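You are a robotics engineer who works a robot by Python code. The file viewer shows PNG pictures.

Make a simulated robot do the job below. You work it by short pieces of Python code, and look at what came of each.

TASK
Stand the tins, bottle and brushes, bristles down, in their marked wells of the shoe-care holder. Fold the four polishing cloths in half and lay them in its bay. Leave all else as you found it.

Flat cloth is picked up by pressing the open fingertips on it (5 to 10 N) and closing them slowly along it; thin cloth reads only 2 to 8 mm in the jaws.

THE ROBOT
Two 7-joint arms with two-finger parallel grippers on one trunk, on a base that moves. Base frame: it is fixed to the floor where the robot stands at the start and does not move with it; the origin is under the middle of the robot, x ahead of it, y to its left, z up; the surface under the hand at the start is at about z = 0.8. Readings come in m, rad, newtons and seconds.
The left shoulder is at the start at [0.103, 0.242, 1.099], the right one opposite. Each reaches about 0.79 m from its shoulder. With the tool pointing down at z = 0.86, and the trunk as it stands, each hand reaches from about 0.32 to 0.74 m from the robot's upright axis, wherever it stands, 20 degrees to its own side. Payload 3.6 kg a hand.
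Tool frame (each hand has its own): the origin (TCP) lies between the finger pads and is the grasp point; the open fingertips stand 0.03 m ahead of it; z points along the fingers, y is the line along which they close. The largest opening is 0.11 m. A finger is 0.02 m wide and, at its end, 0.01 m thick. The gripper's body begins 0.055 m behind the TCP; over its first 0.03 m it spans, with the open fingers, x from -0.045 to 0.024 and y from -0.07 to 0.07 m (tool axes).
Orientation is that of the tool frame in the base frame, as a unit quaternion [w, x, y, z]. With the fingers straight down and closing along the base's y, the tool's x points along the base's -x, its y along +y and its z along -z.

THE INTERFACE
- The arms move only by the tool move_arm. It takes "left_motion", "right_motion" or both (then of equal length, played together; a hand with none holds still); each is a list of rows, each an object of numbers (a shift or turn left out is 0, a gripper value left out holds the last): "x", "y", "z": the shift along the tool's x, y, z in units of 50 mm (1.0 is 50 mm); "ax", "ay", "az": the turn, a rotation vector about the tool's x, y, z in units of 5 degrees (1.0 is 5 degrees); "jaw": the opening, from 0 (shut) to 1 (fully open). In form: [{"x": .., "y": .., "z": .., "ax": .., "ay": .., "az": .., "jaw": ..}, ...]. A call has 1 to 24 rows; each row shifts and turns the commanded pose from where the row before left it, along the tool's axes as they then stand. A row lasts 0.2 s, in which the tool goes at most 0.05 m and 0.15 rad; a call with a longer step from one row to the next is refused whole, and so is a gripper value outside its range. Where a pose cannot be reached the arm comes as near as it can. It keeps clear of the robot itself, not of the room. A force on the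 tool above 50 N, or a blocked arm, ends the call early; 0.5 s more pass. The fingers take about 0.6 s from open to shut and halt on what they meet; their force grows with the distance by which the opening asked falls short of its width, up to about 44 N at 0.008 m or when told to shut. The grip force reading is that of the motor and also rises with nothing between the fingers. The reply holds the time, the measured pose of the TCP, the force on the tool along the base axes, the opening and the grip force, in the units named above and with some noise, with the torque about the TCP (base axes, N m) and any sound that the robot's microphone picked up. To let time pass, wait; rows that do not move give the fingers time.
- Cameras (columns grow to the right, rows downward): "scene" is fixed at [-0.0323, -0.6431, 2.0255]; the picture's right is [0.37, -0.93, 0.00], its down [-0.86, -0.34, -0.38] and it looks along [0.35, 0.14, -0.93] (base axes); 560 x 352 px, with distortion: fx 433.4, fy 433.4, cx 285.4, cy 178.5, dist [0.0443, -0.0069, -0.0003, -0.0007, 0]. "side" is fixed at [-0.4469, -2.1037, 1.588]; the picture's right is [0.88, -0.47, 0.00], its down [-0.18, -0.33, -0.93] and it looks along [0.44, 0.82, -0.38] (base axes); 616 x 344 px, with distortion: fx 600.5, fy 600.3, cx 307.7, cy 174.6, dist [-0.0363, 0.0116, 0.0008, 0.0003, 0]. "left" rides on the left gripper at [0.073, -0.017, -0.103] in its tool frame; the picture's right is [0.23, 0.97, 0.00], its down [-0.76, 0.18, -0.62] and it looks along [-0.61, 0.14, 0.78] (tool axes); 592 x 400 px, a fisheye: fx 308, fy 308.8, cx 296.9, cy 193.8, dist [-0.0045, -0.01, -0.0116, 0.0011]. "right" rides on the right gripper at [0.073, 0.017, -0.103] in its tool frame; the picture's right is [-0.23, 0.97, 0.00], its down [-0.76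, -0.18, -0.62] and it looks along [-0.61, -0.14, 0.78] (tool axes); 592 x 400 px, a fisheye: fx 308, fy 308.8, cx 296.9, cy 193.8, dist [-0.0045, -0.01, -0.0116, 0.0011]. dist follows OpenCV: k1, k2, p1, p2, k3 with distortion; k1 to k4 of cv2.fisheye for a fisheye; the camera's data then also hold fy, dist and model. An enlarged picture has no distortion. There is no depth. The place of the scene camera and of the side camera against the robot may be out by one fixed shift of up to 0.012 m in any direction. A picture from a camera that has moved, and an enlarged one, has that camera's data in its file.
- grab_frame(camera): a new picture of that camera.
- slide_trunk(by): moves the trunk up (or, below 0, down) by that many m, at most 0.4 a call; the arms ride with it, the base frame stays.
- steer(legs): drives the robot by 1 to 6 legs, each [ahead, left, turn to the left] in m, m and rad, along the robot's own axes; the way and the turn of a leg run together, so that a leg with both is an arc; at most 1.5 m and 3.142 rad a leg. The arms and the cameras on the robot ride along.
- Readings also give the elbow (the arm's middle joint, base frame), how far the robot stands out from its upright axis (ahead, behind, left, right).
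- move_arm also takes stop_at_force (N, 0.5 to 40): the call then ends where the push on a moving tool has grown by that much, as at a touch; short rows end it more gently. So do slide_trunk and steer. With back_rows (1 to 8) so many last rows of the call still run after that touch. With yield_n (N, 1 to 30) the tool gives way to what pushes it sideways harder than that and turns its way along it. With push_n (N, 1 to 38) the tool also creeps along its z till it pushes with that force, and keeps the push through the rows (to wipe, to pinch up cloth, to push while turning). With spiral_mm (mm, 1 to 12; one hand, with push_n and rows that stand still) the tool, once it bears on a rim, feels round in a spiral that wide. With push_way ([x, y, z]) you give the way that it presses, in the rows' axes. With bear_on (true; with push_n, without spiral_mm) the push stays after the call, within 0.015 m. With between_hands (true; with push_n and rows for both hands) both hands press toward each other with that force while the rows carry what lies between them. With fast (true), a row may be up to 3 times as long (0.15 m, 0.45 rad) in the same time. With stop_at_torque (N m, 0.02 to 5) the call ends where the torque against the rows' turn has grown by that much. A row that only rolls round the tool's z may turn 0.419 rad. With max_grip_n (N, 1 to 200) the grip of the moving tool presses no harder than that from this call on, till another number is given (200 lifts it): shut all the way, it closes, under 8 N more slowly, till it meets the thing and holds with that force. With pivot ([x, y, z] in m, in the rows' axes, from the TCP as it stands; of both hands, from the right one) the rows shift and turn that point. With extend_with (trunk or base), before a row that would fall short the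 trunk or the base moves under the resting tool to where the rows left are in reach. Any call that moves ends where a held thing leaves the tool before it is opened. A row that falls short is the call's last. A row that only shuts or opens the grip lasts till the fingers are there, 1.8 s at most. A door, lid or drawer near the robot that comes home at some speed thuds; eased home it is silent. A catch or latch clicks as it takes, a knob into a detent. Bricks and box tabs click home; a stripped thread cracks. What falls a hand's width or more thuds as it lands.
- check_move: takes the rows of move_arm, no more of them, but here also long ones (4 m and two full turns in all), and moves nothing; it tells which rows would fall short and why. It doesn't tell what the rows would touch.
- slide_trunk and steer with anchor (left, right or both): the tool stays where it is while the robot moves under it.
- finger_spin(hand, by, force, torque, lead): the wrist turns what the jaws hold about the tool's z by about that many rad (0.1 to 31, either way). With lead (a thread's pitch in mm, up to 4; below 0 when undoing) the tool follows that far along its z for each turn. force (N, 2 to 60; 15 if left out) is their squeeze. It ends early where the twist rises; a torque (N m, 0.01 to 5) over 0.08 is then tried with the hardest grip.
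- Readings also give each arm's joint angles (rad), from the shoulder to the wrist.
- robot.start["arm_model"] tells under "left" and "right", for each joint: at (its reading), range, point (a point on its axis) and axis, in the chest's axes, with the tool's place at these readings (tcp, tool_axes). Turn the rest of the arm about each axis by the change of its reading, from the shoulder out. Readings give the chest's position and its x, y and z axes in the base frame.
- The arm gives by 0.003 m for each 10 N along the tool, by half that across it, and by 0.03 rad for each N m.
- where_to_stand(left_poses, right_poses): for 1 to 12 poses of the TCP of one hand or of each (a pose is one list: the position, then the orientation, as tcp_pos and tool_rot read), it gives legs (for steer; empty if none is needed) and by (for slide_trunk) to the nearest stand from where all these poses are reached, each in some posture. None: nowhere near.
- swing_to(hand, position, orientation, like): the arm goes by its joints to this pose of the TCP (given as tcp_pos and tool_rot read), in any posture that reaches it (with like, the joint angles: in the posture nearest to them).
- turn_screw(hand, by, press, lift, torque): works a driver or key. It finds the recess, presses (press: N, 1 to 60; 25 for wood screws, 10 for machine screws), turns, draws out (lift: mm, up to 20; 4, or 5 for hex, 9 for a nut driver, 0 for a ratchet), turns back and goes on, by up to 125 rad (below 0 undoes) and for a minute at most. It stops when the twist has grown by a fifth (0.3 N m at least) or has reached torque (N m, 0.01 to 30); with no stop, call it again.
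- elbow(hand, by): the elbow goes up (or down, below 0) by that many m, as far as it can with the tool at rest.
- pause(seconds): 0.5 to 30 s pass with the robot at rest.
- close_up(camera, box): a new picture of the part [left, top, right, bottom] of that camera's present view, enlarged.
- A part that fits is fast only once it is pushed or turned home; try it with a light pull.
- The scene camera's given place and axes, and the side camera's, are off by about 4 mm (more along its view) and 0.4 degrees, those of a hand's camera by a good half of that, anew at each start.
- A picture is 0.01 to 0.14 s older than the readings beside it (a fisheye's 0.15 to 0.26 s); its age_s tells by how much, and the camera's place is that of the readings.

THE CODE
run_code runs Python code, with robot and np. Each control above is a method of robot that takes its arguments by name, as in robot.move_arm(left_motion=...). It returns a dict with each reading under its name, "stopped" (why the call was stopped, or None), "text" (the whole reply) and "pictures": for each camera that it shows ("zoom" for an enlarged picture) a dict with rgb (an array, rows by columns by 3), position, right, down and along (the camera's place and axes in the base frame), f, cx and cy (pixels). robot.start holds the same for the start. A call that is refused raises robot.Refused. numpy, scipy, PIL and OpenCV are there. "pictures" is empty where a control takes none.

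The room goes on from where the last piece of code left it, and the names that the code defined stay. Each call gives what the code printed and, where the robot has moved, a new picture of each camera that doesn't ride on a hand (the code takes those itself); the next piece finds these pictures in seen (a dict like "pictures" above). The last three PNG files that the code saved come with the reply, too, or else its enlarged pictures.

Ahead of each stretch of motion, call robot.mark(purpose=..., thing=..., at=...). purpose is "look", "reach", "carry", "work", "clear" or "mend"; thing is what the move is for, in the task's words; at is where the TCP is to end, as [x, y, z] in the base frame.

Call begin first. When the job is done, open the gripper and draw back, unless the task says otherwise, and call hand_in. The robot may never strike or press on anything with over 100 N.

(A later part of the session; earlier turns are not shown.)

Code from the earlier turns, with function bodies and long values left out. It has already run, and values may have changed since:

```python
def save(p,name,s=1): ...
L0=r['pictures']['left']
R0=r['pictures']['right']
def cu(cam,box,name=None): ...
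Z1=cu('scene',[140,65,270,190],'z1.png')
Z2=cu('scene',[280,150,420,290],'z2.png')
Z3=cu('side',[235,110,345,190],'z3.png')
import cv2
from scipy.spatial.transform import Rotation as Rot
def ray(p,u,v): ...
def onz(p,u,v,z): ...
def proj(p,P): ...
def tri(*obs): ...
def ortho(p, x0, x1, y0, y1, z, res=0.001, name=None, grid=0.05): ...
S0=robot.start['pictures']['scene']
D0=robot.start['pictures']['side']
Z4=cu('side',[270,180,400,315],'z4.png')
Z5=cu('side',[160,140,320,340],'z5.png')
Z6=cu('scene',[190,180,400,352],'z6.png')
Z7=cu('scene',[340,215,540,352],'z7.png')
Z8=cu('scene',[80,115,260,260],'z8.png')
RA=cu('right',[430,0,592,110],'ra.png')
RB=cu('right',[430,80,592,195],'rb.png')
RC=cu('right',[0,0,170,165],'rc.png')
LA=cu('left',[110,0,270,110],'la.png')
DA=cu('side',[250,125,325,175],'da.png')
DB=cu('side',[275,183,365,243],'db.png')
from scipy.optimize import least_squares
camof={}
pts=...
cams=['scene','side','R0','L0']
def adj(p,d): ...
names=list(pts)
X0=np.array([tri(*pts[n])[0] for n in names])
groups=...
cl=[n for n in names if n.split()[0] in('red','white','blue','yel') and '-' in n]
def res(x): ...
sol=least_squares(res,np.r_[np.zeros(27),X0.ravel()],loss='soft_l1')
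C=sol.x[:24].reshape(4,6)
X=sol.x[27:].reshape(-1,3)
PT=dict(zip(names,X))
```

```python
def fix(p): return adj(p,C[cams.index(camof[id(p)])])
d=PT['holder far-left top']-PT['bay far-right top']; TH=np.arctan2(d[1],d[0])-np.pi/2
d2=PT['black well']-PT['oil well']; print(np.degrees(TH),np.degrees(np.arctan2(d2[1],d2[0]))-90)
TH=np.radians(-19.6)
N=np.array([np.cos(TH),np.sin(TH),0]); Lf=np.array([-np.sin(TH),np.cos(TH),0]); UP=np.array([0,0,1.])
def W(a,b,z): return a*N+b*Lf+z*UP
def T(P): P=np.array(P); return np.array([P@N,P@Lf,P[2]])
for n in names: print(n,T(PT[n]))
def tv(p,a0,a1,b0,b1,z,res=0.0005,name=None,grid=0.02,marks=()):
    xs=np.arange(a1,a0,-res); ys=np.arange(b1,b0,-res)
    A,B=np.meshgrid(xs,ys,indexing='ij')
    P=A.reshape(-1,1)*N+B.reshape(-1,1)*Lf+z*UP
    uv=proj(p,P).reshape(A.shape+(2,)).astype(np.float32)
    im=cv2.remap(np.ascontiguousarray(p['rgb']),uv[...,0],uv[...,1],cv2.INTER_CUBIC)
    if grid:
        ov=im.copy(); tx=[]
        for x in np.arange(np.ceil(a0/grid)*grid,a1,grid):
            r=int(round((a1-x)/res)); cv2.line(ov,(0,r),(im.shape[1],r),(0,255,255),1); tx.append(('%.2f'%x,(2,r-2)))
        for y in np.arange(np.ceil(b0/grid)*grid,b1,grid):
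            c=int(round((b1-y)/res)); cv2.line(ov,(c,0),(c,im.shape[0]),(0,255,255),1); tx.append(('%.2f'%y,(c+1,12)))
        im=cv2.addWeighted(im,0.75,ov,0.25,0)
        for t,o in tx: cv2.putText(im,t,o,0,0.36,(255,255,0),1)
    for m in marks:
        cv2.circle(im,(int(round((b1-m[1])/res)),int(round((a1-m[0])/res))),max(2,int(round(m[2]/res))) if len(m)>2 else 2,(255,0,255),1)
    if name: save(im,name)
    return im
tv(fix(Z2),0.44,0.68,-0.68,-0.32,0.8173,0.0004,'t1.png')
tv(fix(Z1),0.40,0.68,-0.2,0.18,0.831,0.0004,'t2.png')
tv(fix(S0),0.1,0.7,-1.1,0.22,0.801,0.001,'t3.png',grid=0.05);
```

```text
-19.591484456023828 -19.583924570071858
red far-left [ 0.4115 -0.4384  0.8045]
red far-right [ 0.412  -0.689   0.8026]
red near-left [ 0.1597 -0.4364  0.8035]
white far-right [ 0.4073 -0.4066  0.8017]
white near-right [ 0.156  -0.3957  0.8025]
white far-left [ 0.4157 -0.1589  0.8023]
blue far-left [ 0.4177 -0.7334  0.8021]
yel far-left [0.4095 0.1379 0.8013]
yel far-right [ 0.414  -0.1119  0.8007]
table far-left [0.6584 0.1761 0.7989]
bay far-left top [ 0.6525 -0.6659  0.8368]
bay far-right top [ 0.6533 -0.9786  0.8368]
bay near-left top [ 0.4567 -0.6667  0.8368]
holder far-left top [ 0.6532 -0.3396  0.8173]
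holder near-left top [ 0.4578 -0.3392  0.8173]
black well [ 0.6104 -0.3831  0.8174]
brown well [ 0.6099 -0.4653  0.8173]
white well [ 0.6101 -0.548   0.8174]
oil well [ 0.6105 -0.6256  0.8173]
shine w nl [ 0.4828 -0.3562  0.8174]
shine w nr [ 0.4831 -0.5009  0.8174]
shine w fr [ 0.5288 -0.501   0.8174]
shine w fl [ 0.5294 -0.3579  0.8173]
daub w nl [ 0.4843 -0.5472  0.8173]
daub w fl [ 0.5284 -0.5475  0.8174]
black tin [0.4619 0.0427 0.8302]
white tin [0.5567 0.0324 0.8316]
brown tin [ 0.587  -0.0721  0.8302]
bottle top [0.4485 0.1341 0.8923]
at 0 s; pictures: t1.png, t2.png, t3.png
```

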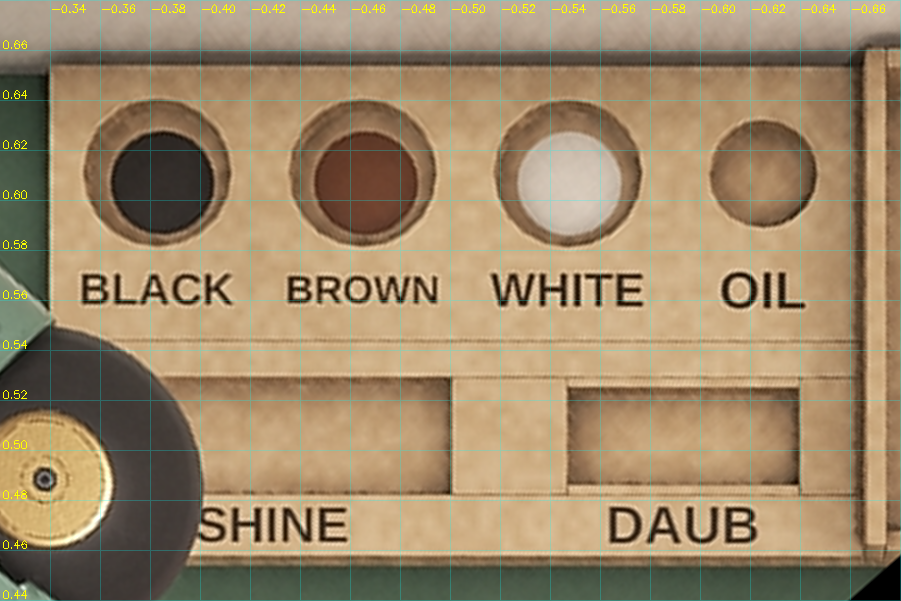

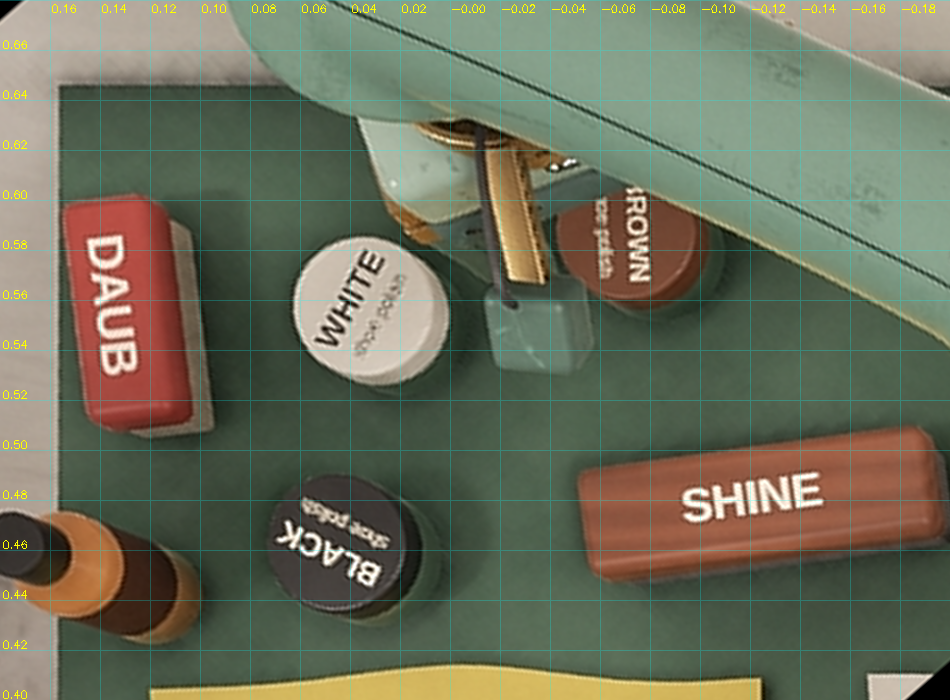

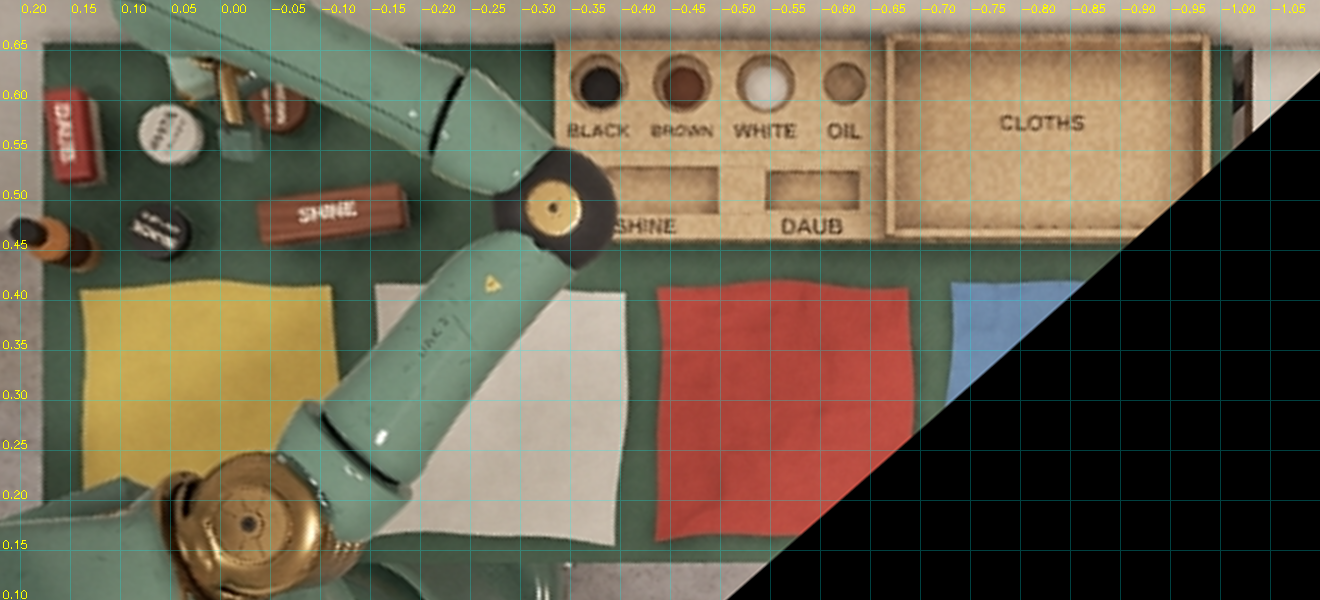

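```python
from scipy.spatial import ConvexHull
from scipy.ndimage import map_coordinates, gaussian_filter
def cyl(a,b,z0,z1,r,n=90,bev=0.0):
    t=np.linspace(0,2*np.pi,n,endpoint=False); out=[]
    for z,rr in ((z0,r),(z1-bev,r),(z1,r-bev)):
        out.append((a+rr*np.cos(t))[:,None]*N+(b+rr*np.sin(t))[:,None]*Lf+z*UP)
    return np.vstack(out)
def rbox(a,b,th,l,w,z0,z1,r=0.004):
    # th: long axis angle from +a toward +b
    e=np.cos(th)*N+np.sin(th)*Lf; f=np.cross(UP,e); c=W(a,b,0); out=[]
    dirs=[np.array([np.cos(p)*np.cos(q),np.sin(p)*np.cos(q),np.sin(q)]) for p in np.radians([0,30,60,90]) for q in np.radians([0,30,60,90])]
    for se in(1,-1):
        for sf in(1,-1):
            for sz,z in((1,z1-r),(-1,z0+r)):
                for d in dirs: out.append(c+se*e*(l/2-r+r*d[0])+sf*f*(w/2-r+r*d[1])+UP*(z+sz*r*d[2]))
    return np.array(out)
def hull(p,P):
    uv=proj(p,P); return uv[ConvexHull(uv).vertices]
def resamp(h,n):
    h2=np.vstack([h,h[:1]]); s=np.r_[0,np.cumsum(np.linalg.norm(np.diff(h2,axis=0),axis=1))]
    t=np.linspace(0,s[-1],n,endpoint=False); f=lambda t:np.stack([np.interp(t%s[-1],s,h2[:,0]),np.interp(t%s[-1],s,h2[:,1])],1)
    q=f(t); d=f(t+1)-f(t-1); d/=np.linalg.norm(d,axis=1)[:,None]
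    return q,np.stack([d[:,1],-d[:,0]],1)
def sdist(h,q):
    e=np.roll(h,-1,0)-h; n=np.stack([e[:,1],-e[:,0]],1); n/=np.linalg.norm(n,axis=1)[:,None]+1e-12
    return (((q[:,None]-h[None])*n[None]).sum(2)).max(1)
def edges(p,h,k,n=90):
    im=p.get('_g')
    if im is None: im=p['_g']=gaussian_filter(np.sqrt(p['rgb'].astype(float)*255),(0.8,0.8,0))
    q,nn=resamp(h,n); s=np.arange(-k,k+.01,0.25); P=q[:,None]+nn[:,None]*s[None,:,None]
    v=np.stack([map_coordinates(im[...,c],[P[...,1],P[...,0]],order=1,mode='nearest') for c in range(3)],-1)
    g=np.linalg.norm(v[:,4:]-v[:,:-4],axis=2); gw=g*np.exp(-0.5*(s[2:-2]/k)**2)
    i=gw.argmax(1); E=q+nn*s[2:-2][i][:,None]
    ok=(g.max(1)>3)&(i>0)&(i<g.shape[1]-1)&(E[:,0]>2)&(E[:,1]>2)&(E[:,0]<im.shape[1]-3)&(E[:,1]<im.shape[0]-3)
    return E[ok]
def fit(views,model,x0,sig,ks=(8,5,3,2),name=None,verbose=True):
    x0=np.array(x0,float); x=x0.copy(); sig=np.array(sig,float)
    for k in ks:
        E=[edges(p,hull(p,model(x)),k) for p in views]
        def r(y):
            xx=x0+y*sig; M=model(xx)
            return np.r_[np.concatenate([sdist(hull(p,M),e) for p,e in zip(views,E)])/0.7,y*1.5]
        s=least_squares(r,(x-x0)/sig,loss='cauchy',diff_step=None); x=x0+s.x*sig
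    if verbose: print(x.round(4),'med',np.median(np.abs(s.fun)).round(2),'n',len(s.fun))
    tiles=[]
    for p in views:
        h=hull(p,model(x)); c=(h.max(0)+h.min(0))/2; w=(h.max(0)-h.min(0)).max()*0.65; sc=150/w
        M=np.array([[sc,0,150-sc*c[0]],[0,sc,150-sc*c[1]]]); t=cv2.warpAffine(np.ascontiguousarray(p['rgb']),M,(300,300),flags=cv2.INTER_CUBIC)
        for q in resamp(h,50)[0]: cv2.circle(t,tuple(((q-c)*sc+150).round().astype(int).tolist()),1,(255,0,255),-1)
        tiles.append(t)
    t=np.hstack(tiles)
    if name: save(t,name)
    return x,t
def sheet(ts,name):
    w=max(t.shape[1] for t in ts); save(np.vstack([np.pad(t,((0,0),(0,w-t.shape[1]),(0,0))) for t in ts]),name)
RD=cu('right',[250,0,440,60]); camof[id(RD)]='R0'
RE=cu('right',[340,80,420,160]); camof[id(RE)]='R0'
LB=cu('left',[30,30,100,110]); camof[id(LB)]='L0'
F={k:fix(v) for k,v in dict(Z1=Z1,DA=DA,RB=RB,LA=LA,RA=RA,RD=RD,RE=RE,LB=LB,Z3=Z3,Z2=Z2,DB=DB,RC=RC).items()}
lid=lambda x:cyl(x[0],x[1],x[2]-x[4],x[2],x[3],bev=0.001)
ts=[]
xb,t=fit([F[k] for k in('Z1','DA','RB','LA')],lid,[0.4619,0.0427,0.831,0.027,0.013],[.005,.005,.005,.003,.003]);ts.append(t)
xw,t=fit([F[k] for k in('Z1','DA','RB','LA')],lid,[0.5567,0.0324,0.831,0.027,0.013],[.005,.005,.005,.003,.003]);ts.append(t)
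xr,t=fit([F[k] for k in('Z1','DA','RE','LB')],lid,[0.587,-0.0721,0.831,0.027,0.013],[.005,.005,.005,.003,.003]);ts.append(t)
sheet(ts,'f1.png')
ts=[]
bx=lambda x:rbox(x[0],x[1],x[2],x[3],x[4],x[5]-x[6],x[5])
xd,t=fit([F[k] for k in('Z1','DA','RB','LA')],bx,[0.555,0.129,0.11,0.086,0.034,0.84,0.018],[.005,.005,.1,.005,.005,.005,.005]);ts.append(t)
xs,t=fit([F[k] for k in('Z1','Z3','RD')],bx,[0.478,-0.123,np.pi/2+0.13,0.138,0.04,0.84,0.018],[.005,.005,.1,.005,.005,.005,.005]);ts.append(t)
bot=lambda x:np.vstack([cyl(x[0],x[1],0.7995,x[3],x[2]),cyl(x[0],x[1],x[4]-0.015,x[4],x[5])])
xo,t=fit([F[k] for k in('Z1','DA','RA','LA')],bot,[0.4485,0.134,0.018,0.865,0.892,0.011],[.005,.005,.003,.005,.005,.003]);ts.append(t)
sheet(ts,'f2.png')
ts=[]
ring=lambda x:cyl(x[0],x[1],x[2],x[2],x[3])
for b,r in((-0.3831,.029),(-0.4653,.029),(-0.548,.029),(-0.6256,.021)):
    x,t=fit([F[k] for k in('Z2','DB','RC')],ring,[0.61,b,0.8173,r],[.005,.005,.003,.003],ks=(4,3,2));ts.append(t)
x,t=fit([F[k] for k in('Z2','RC')],ring,[0.61,-0.548,0.804,0.0205],[.002,.002,.005,.003],ks=(4,3,2));ts.append(t)
sheet(ts,'f3.png')
```

```text
[0.4633 0.0444 0.8335 0.0272 0.0159] med 0.69 n 305
[0.5579 0.0334 0.8327 0.0282 0.0118] med 0.6 n 279
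[ 0.5873 -0.0715  0.8314  0.0272  0.0134] med 0.47 n 195
[0.556  0.1296 0.1167 0.0877 0.037  0.8355 0.0163] med 0.68 n 327
[ 0.4794 -0.1229  1.706   0.1397  0.0426  0.8349  0.0063] med 0.37 n 264
[0.4484 0.1348 0.0197 0.8655 0.8911 0.0133] med 0.61 n 282
[ 0.6108 -0.3829  0.8178  0.0293] med 0.35 n 273
[ 0.6107 -0.465   0.8177  0.0292] med 0.36 n 273
[ 0.6105 -0.5472  0.8176  0.0293] med 0.35 n 274
[ 0.6105 -0.6253  0.8176  0.0213] med 0.35 n 238
[ 0.6108 -0.547   0.8064  0.0208] med 0.33 n 153
at 0 s; pictures: f1.png, f2.png, f3.png
```

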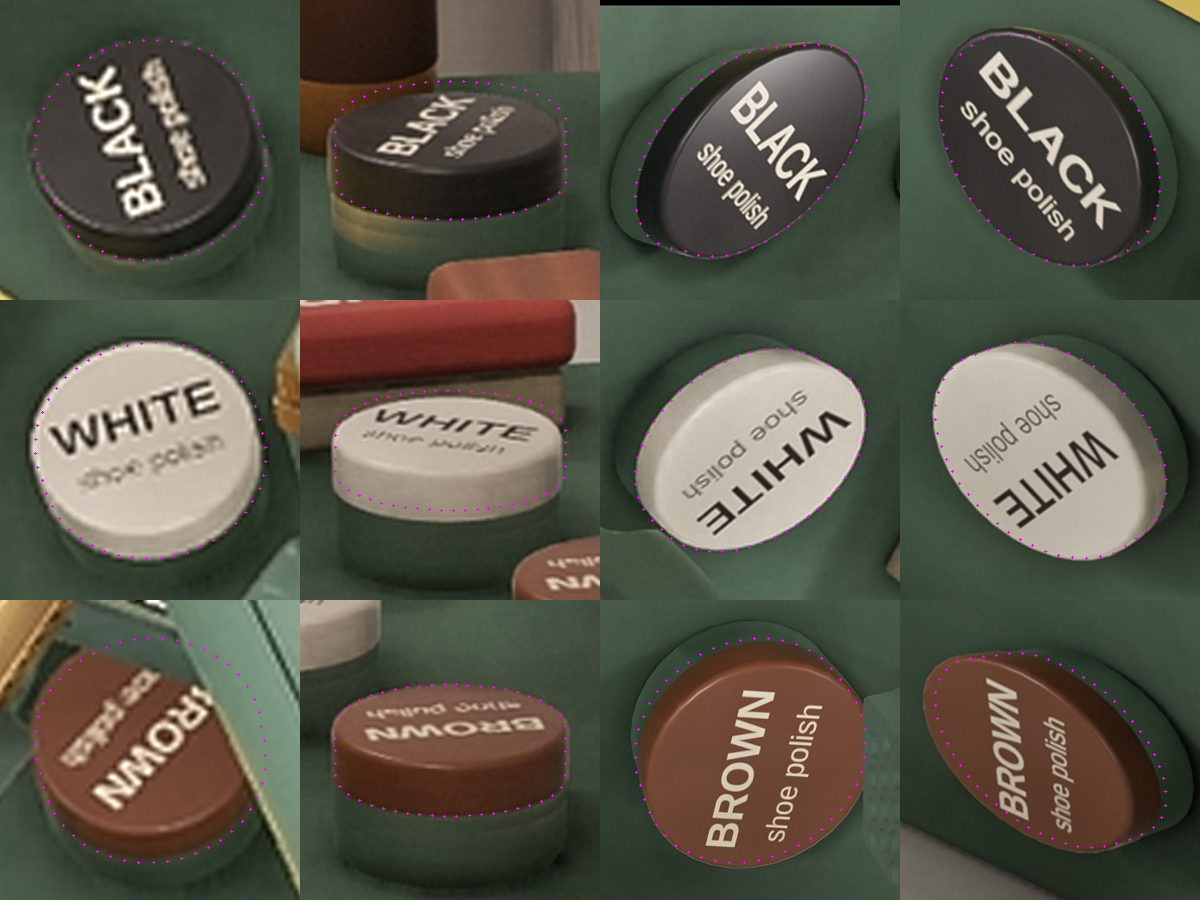

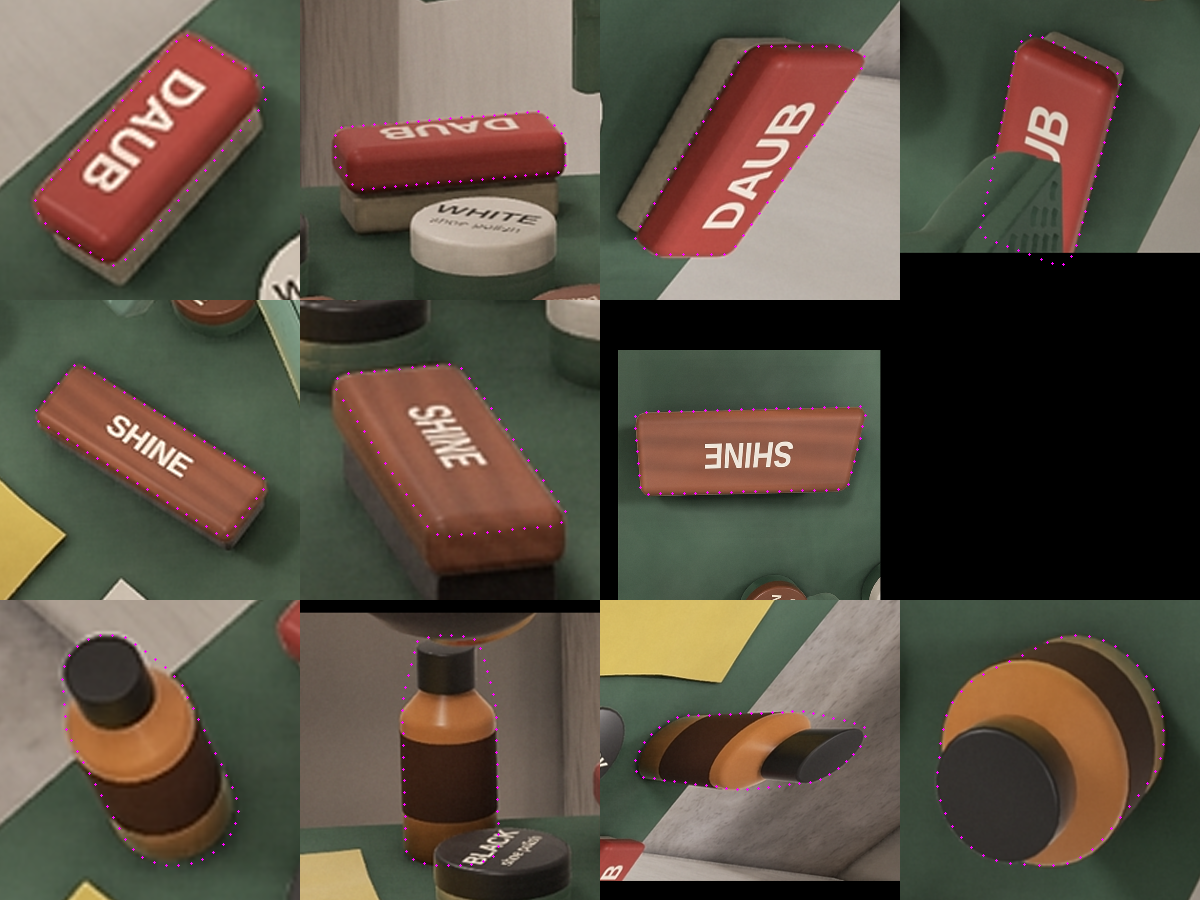

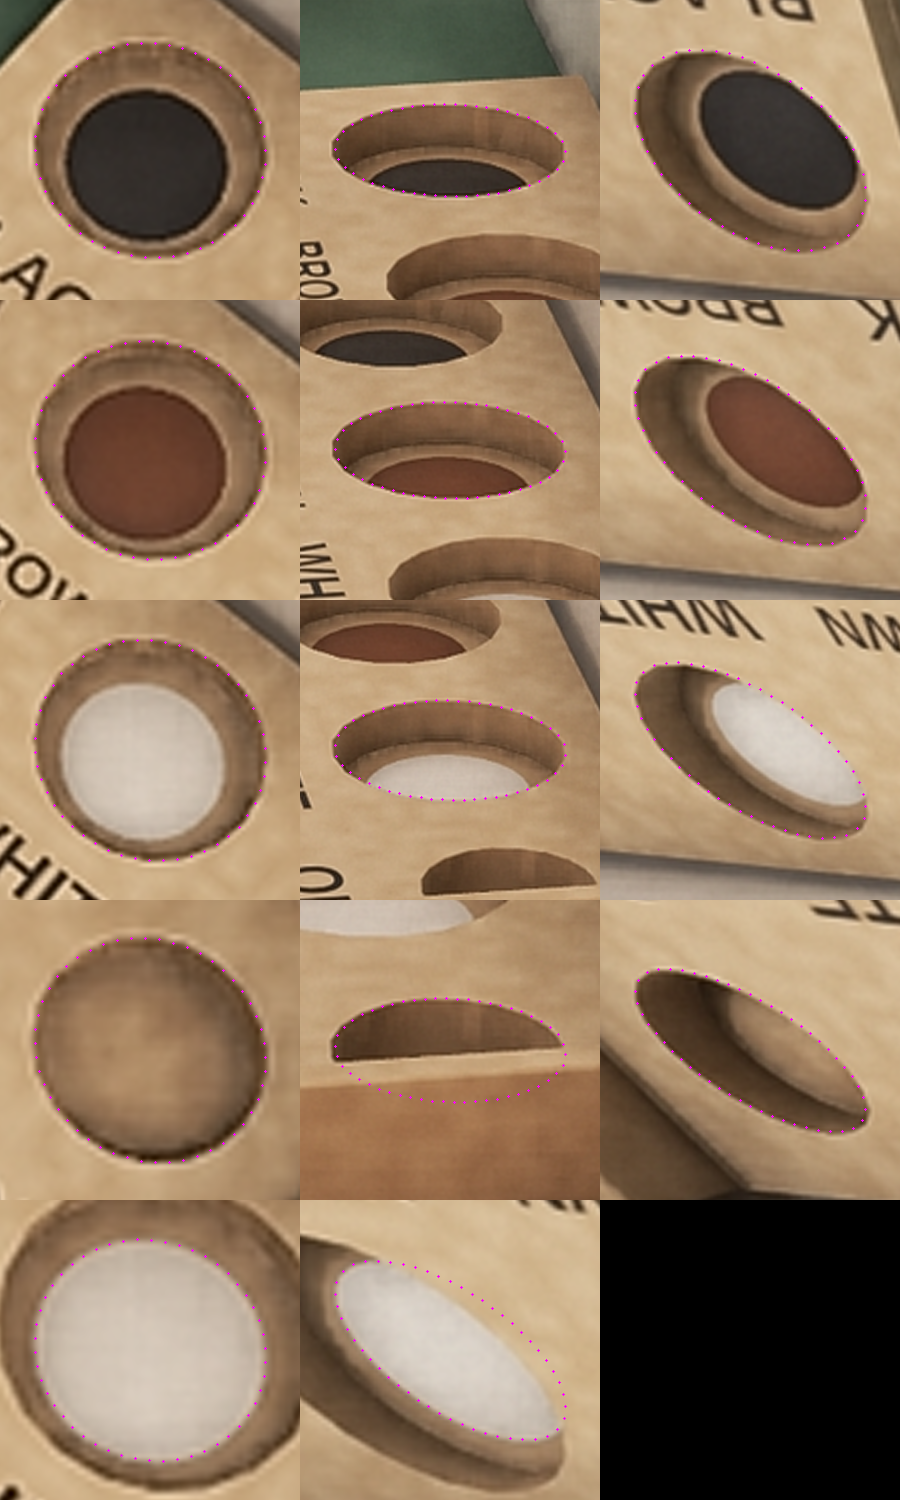

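```python
from scipy.spatial.transform import Slerp
def q2R(q): return Rot.from_quat([q[1],q[2],q[3],q[0]])
def R2q(R): q=R.as_quat(); return [float(q[3]),float(q[0]),float(q[1]),float(q[2])]
def ori(phi=0,lean=0,side=0):
    # phi: deg, heading of tool -x from table normal; lean: fingers toward the wall; side: fingers toward +b
    f=np.cos(np.radians(phi))*N+np.sin(np.radians(phi))*Lf
    R=Rot.from_matrix(np.stack([-f,np.cross(UP,f),-UP],1))
    return Rot.from_rotvec(N*np.radians(side))*Rot.from_rotvec(-Lf*np.radians(lean))*R
ST=dict(robot.start)
JAW={'left':1.0,'right':1.0}
def upd(r):
    for k,v in r.items():
        if k!='pictures': ST[k]=v
    return r
def pose(h): return np.array(ST[h+'_tcp_pos'],float),q2R(ST[h+'_tool_rot'])
def dense(h,wps,start=None):
    # wps: dicts p,R,jaw,v(speed factor on the way to it),r(blend radius)
    p0,R0_=start or pose(h); Ps=[p0];Rs=[R0_];Js=[JAW[h]];Vs=[1];Bs=[0]
    for w in wps:
        Ps.append(np.array(w.get('p',Ps[-1]),float));Rs.append(w.get('R',Rs[-1]));Js.append(w.get('jaw',Js[-1]));Vs.append(w.get('v',1));Bs.append(w.get('r',0.04))
    n=len(Ps)-1; u=np.linspace(0,n,n*100+1); Ps=np.array(Ps)
    P=np.stack([np.interp(u,range(n+1),Ps[:,i]) for i in range(3)],1)
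    Ln=np.linalg.norm(np.diff(Ps,axis=0),axis=1)+1e-9
    for i in range(1,n):
        f0=min(0.5,Bs[i]/Ln[i-1]); f1=min(0.5,Bs[i]/Ln[i])
        if f0<0.02 and f1<0.02: continue
        A=Ps[i]+(Ps[i-1]-Ps[i])*f0; B=Ps[i]+(Ps[i+1]-Ps[i])*f1
        m=(u>=i-f0)&(u<=i+f1); t=np.where(u[m]<i,0.5*(u[m]-(i-f0))/max(f0,1e-9),0.5+0.5*(u[m]-i)/max(f1,1e-9))[:,None]
        P[m]=(1-t)**2*A+2*t*(1-t)*Ps[i]+t**2*B
    sl=Slerp(range(n+1),Rot.concatenate(Rs)); R=sl(u); J=np.interp(u,range(n+1),Js)
    V=np.array(Vs)[np.clip(np.ceil(u[1:]-1e-9).astype(int),1,n)]
    c=np.maximum(np.linalg.norm(np.diff(P,axis=0),axis=1)/0.047,(R[:-1].inv()*R[1:]).magnitude()/0.14)/V+1e-7
    return u,P,sl,J,c
def prof(n,ramp=2):
    w=np.minimum(1,np.minimum(np.arange(1,n+1),np.arange(n,0,-1))/(ramp+0.5)); return np.r_[0,np.cumsum(w)]
def mkrows(D,us):
    u,P,sl,J,c=D; Pk=np.stack([np.interp(us,u,P[:,i]) for i in range(3)],1); Rk=sl(np.clip(us,0,u[-1])); Jk=np.interp(us,u,J); rows=[]
    for k in range(len(us)-1):
        d=Rk[k].inv().apply(Pk[k+1]-Pk[k])/0.05; w=np.degrees((Rk[k].inv()*Rk[k+1]).as_rotvec())/5
        row=dict(zip(('x','y','z','ax','ay','az'),[round(float(v),5) for v in np.r_[d,w]]))
        if abs(J-J[0]).max()>1e-6: row['jaw']=round(float(np.clip(Jk[k+1],0,1)),4)
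        rows.append(row)
    return rows
def plan(left=None,right=None,sync=False,starts={},ramp=2):
    Ds={h:dense(h,w,starts.get(h)) for h,w in(('left',left),('right',right)) if w}
    if sync:
        c=np.maximum(Ds['left'][4],Ds['right'][4]); Ds={h:D[:4]+(c,) for h,D in Ds.items()}
    tot=max(D[4].sum() for D in Ds.values()); n=1
    while prof(n,ramp)[-1]<tot: n+=1
    f=prof(n,ramp)/prof(n,ramp)[-1]; out={}
    for h,D in Ds.items():
        s=np.r_[0,np.cumsum(D[4])]; out[h+'_motion']=mkrows(D,np.interp(f*s[-1],s,D[0]))
    return out,{h:D[3][-1] for h,D in Ds.items()}
def show(hs=('left','right')):
    for h in hs:
        p,R=pose(h); print(h,'tcp',T(p),'tip',T(p+R.apply([0,0,.03])),'w',ST[h+'_grip_width'],'gf',ST[h+'_finger_force'],'F',T(ST[h+'_force']).round(1),'elb',T(ST[h+'_elbow']).round(3))
PIC={}
def go(left=None,right=None,sync=False,hold=0,ramp=2,quiet=False,**kw):
    m,j=plan(left,right,sync,ramp=ramp)
    for k in m: m[k]+=[{} for _ in range(hold)]
    n=len(next(iter(m.values()))); parts=int(np.ceil(n/24)); sz=int(np.ceil(n/parts))
    for i in range(0,n,sz):
        r=upd(robot.move_arm(**{k:v[i:i+sz] for k,v in m.items()},**kw)); PIC.update(r['pictures'])
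        if r['stopped']: print('STOPPED',r['stopped']); break
    JAW.update(j)
    extra=[l for l in r['text'].split('\n') if not l.startswith(('time_s','left_','right_','trunk travel','robot x','stands out','chest '))]
    if not quiet:
        print('rows',n,'t',r['time_s'],extra); show([h for h,w in(('left',left),('right',right)) if w])
    return r
def chk(h,poses,start=None):
    p,R=start or pose(h); rows=[]
    for q,S in poses:
        d=R.inv().apply(q-p)/0.05; w=np.degrees((R.inv()*S).as_rotvec())/5
        rows.append(dict(zip(('x','y','z','ax','ay','az'),[float(v) for v in np.r_[d,w]]))); p,R=q,S
    print(robot.check_move(**{h+'_motion':rows})['text'])
def tcp(G,R,back=0.008): return np.array(G)-R.apply([0,0,0.03-back])
Rt=ori(0,20); print(Rt.as_matrix(),T(Rt.apply([0,0,1])))
chk('right',[(tcp(W(.587,-.072,.88),Rt),Rt),(tcp(W(.587,-.072,.826),Rt),Rt),(tcp(W(.587,-.072,.9),Rt),Rt),(tcp(W(.61,-.465,.9),Rt),Rt),(tcp(W(.61,-.465,.83),Rt),Rt),(tcp(W(.61,-.6256,.92),Rt),Rt),(tcp(W(.61,-.6256,.85),Rt),Rt)])
chk('right',[(tcp(W(.558,.033,.9),Rt),Rt),(tcp(W(.558,.033,.826),Rt),Rt),(tcp(W(.463,.044,.826),Rt),Rt),(tcp(W(.448,.134,.845),Rt),Rt)])
DC=cu('side',[60,190,260,344],'dc.png')
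```

```text
[[-0.8852  0.3355  0.3222]
 [ 0.3152  0.9421 -0.1147]
 [-0.342   0.     -0.9397]] [ 0.342   0.     -0.9397]
every row is in reach
every row is in reach
at 0 s; pictures: scene, side, dc.png
```

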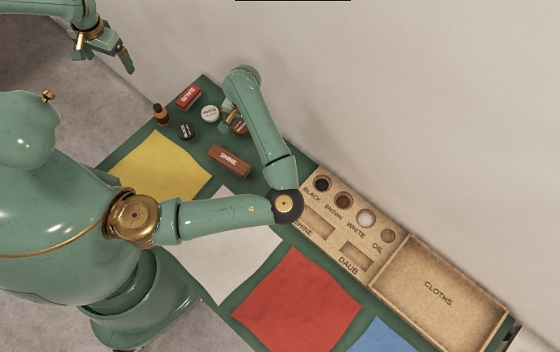

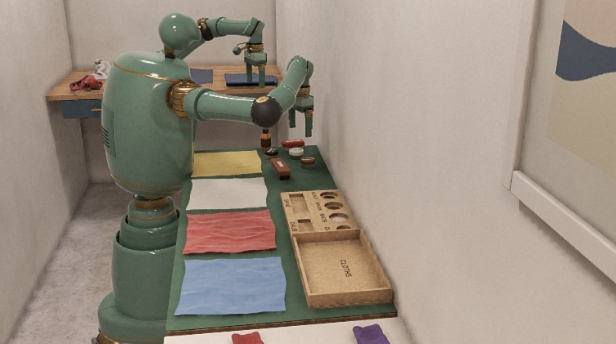

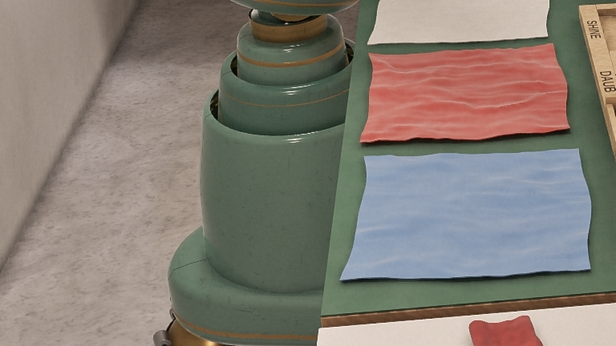

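```python
for u,v in((0,275),(70,130),(135,12)): print(T(onz(fix(adj(DC,np.zeros(6))) if False else adj(DC,C[1]),u,v,0)))
G=W(.5873,-.0715,.8265)
robot.mark(purpose='reach',thing='brown tin',at=tcp(G,Rt).tolist())
go(right=[dict(p=tcp(G+UP*0.035,Rt),R=Rt,jaw=0.70)])
def snap(h,name=None,s=2):
    p=robot.grab_frame(camera=h)['pictures'][h]
    if name: save(p,name,s)
    return p
R1=snap('right','r.png')
```

```text
[-0.6658  0.3334  0.    ]
[-0.6765  0.954   0.    ]
[-0.6656  1.6869  0.    ]
rows 6 t 2.2 ["right joints allow a turn about the tool's z of: [0.873, -5.061]"]
right tcp [ 0.579  -0.0713  0.8821] tip [ 0.5892 -0.0713  0.8539] w 0.0765 gf 0.0 F [-0.1 -0.   0.2] elb [ 0.443 -0.352  1.047]
at 2 s; pictures: scene, side, r.png
```

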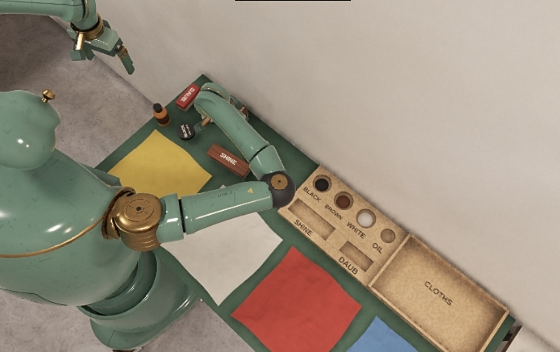

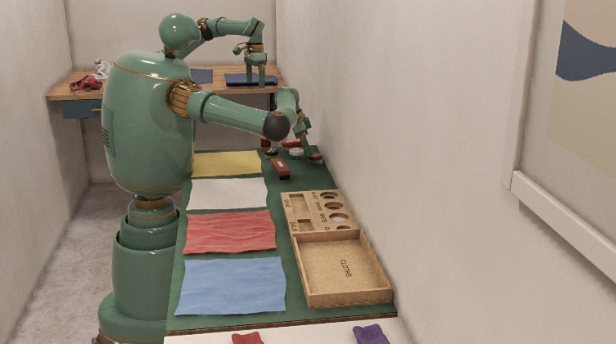

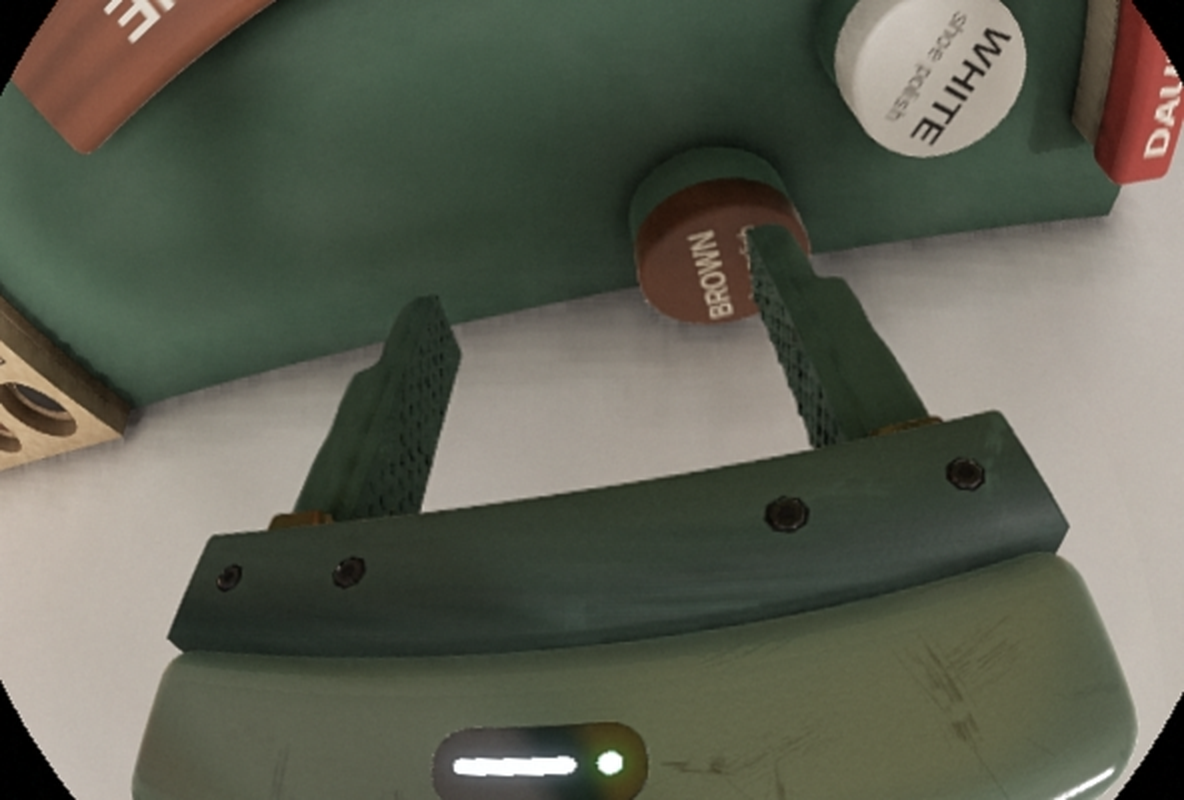

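```python
def overlay(p,sets,name,s=2,crop=None):
    im=cv2.resize(np.ascontiguousarray(p['rgb']),None,fx=s,fy=s,interpolation=cv2.INTER_CUBIC)
    for P in sets:
        for q in proj(p,P): 
            if np.abs(q).max()<5000: cv2.circle(im,tuple(np.round((q+0.5)*s-0.5).astype(int).tolist()),1,(255,0,255),-1)
    if crop: im=im[crop[1]*s:crop[3]*s,crop[0]*s:crop[2]*s]
    save(im,name)
def fingers(h):
    p,R=pose(h); w=ST[h+'_grip_width']/2; P=[]
    for sg in(1,-1):
        for x in np.linspace(-.01,.01,6): P.append([x,sg*w,.03])
        for z in np.linspace(-.03,.03,13): P+= [[.01,sg*w,z],[-.01,sg*w,z]]
        for y in np.linspace(0,.01,4): P.append([.01,sg*(w+y),.03])
    return p+R.apply(P)
overlay(R1,[cyl(.5873,-.0715,.7995,.831,.027,40),cyl(.558,.033,.7995,.831,.027,40),fingers('right')],'r.png',3,(130,0,560,290))
```

```text
at 2 s; pictures: r.png
```

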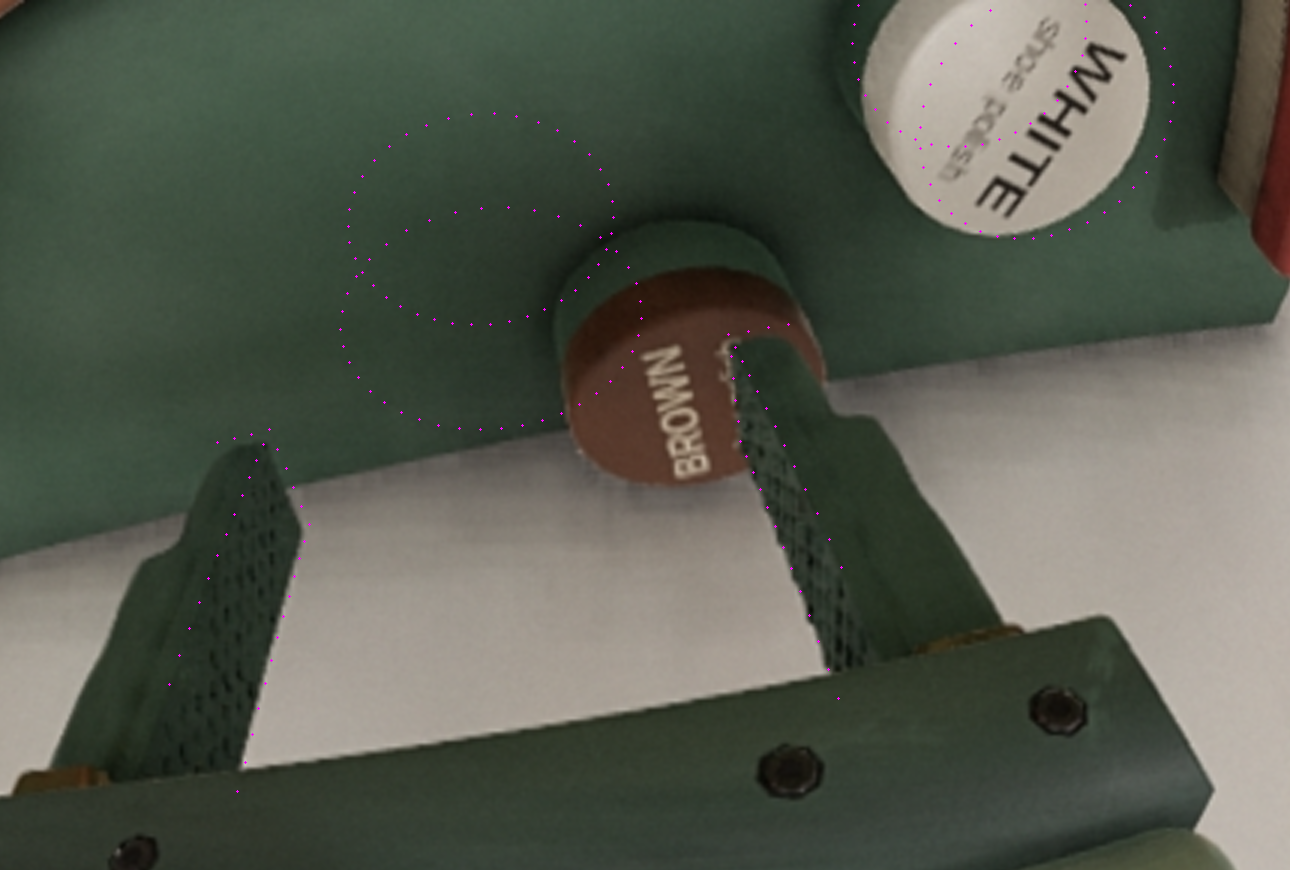

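```python
def fx(p,cam): return adj(p,C[0 if cam=='scene' else 1])
DA2=fx(cu('side',[250,125,335,175]),'side'); Z9=fx(cu('scene',[170,70,270,160]),'scene')
overlay(DA2,[cyl(.5873,-.0715,.7995,.831,.027,40),fingers('right')],'a.png',2)
overlay(Z9,[cyl(.5873,-.0715,.7995,.831,.027,40),fingers('right')],'b.png',2)
print(T(onz(R1,720/2,258/2,.831)),T(onz(R1,935/2,68/2,.831)))
print(ST['text'])
```

```text
[ 0.6127 -0.0368  0.831 ] [0.5542 0.0236 0.831 ]
time_s: 2.2
left_tcp_pos: [0.4699, 0.0642, 1.0824]
left_tool_rot: [0.003, 0.0, 1.0, 0.003]
left_force: [0.0, 0.0, -0.2]
left_moment: [0.02, -0.01, -0.01]
left_grip_width: 0.1102
left_finger_force: 0.0
left_joint angles: [2.307, 0.387, -1.644, 1.691, 2.705, -2.007, 1.965]
left_elbow: [0.3669, 0.333, 1.2409]
right_tcp_pos: [0.5215, -0.2614, 0.8821]
right_tool_rot: [0.171, 0.167, 0.971, -0.029]
right_force: [-0.1, 0.0, 0.2]
right_moment: [0.0, -0.01, 0.01]
right_grip_width: 0.0765
right_finger_force: 0.0
right_joint angles: [1.515, 0.956, -1.347, 2.065, 1.695, -1.925, 2.035]
right_elbow: [0.2991, -0.4799, 1.0471]
right joints allow a turn about the tool's z of: [0.873, -5.061]
trunk travel left (down, up): [-0.216, 0.547]
robot x, y, heading: [-0.0007, -0.0016, -0.0]
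stands out: [0.56, 0.27, 0.4, 0.55]
chest position: [0.0844, -0.0001, 1.1033]
chest axes: [[0.9725, 0.0, -0.2329], [0.0, 1.0, 0.0001], [0.2329, -0.0001, 0.9725]]
at 2 s; pictures: a.png, b.png
```

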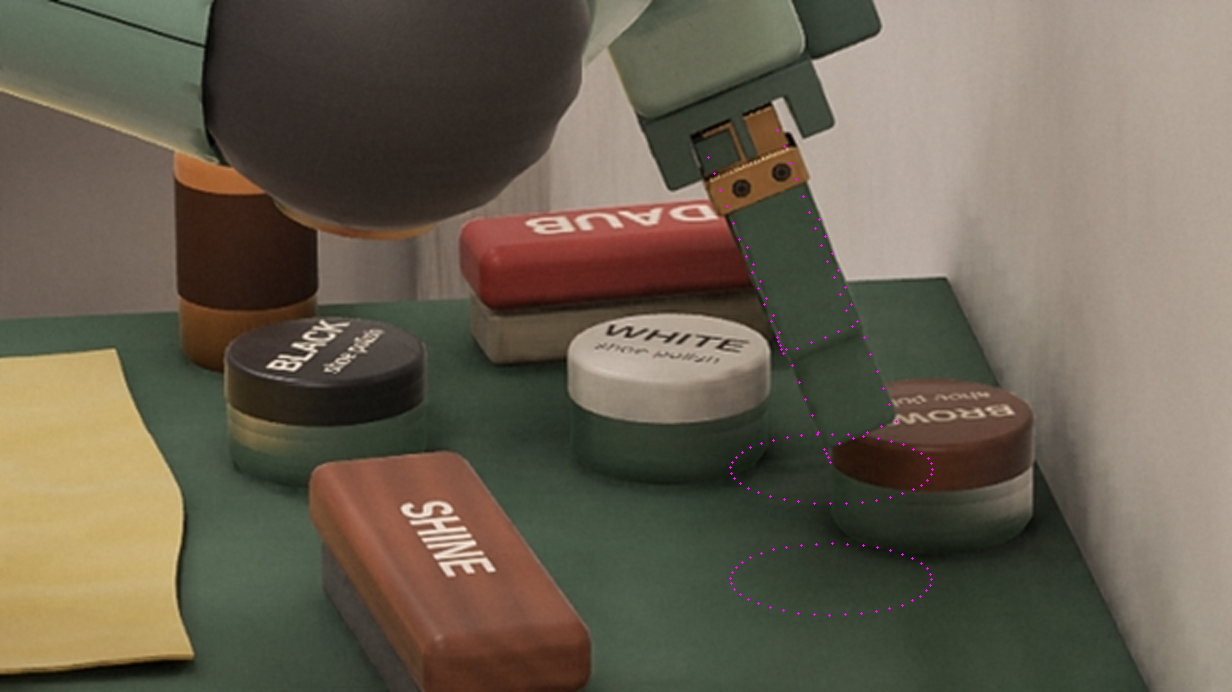

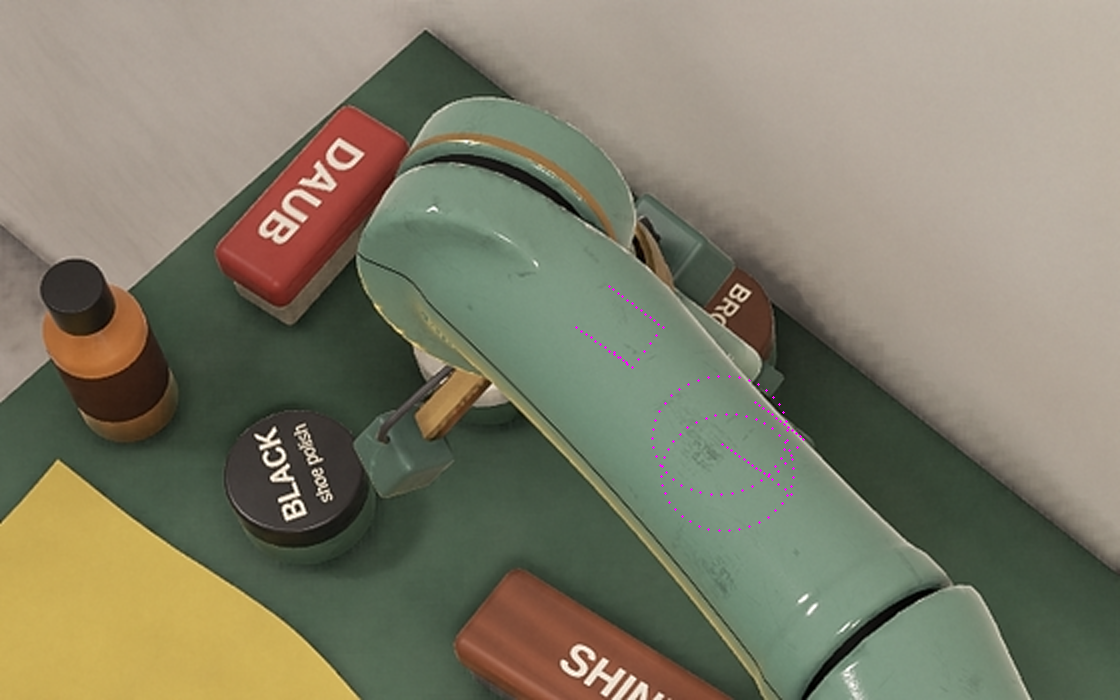

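```python
RF=cu('right',[180,90,420,270],'a.png')
RG=cu('right',[305,65,425,185],'b.png')
RH=cu('right',[160,130,260,230],'c.png')
RI=cu('right',[400,0,530,90])
P1=pose('right'); w1=ST['right_grip_width']
overlay(RG,[fingers('right')],'b.png',2);overlay(RH,[fingers('right')],'c.png',2)
```

```text
at 2 s; pictures: a.png, b.png, c.png
```

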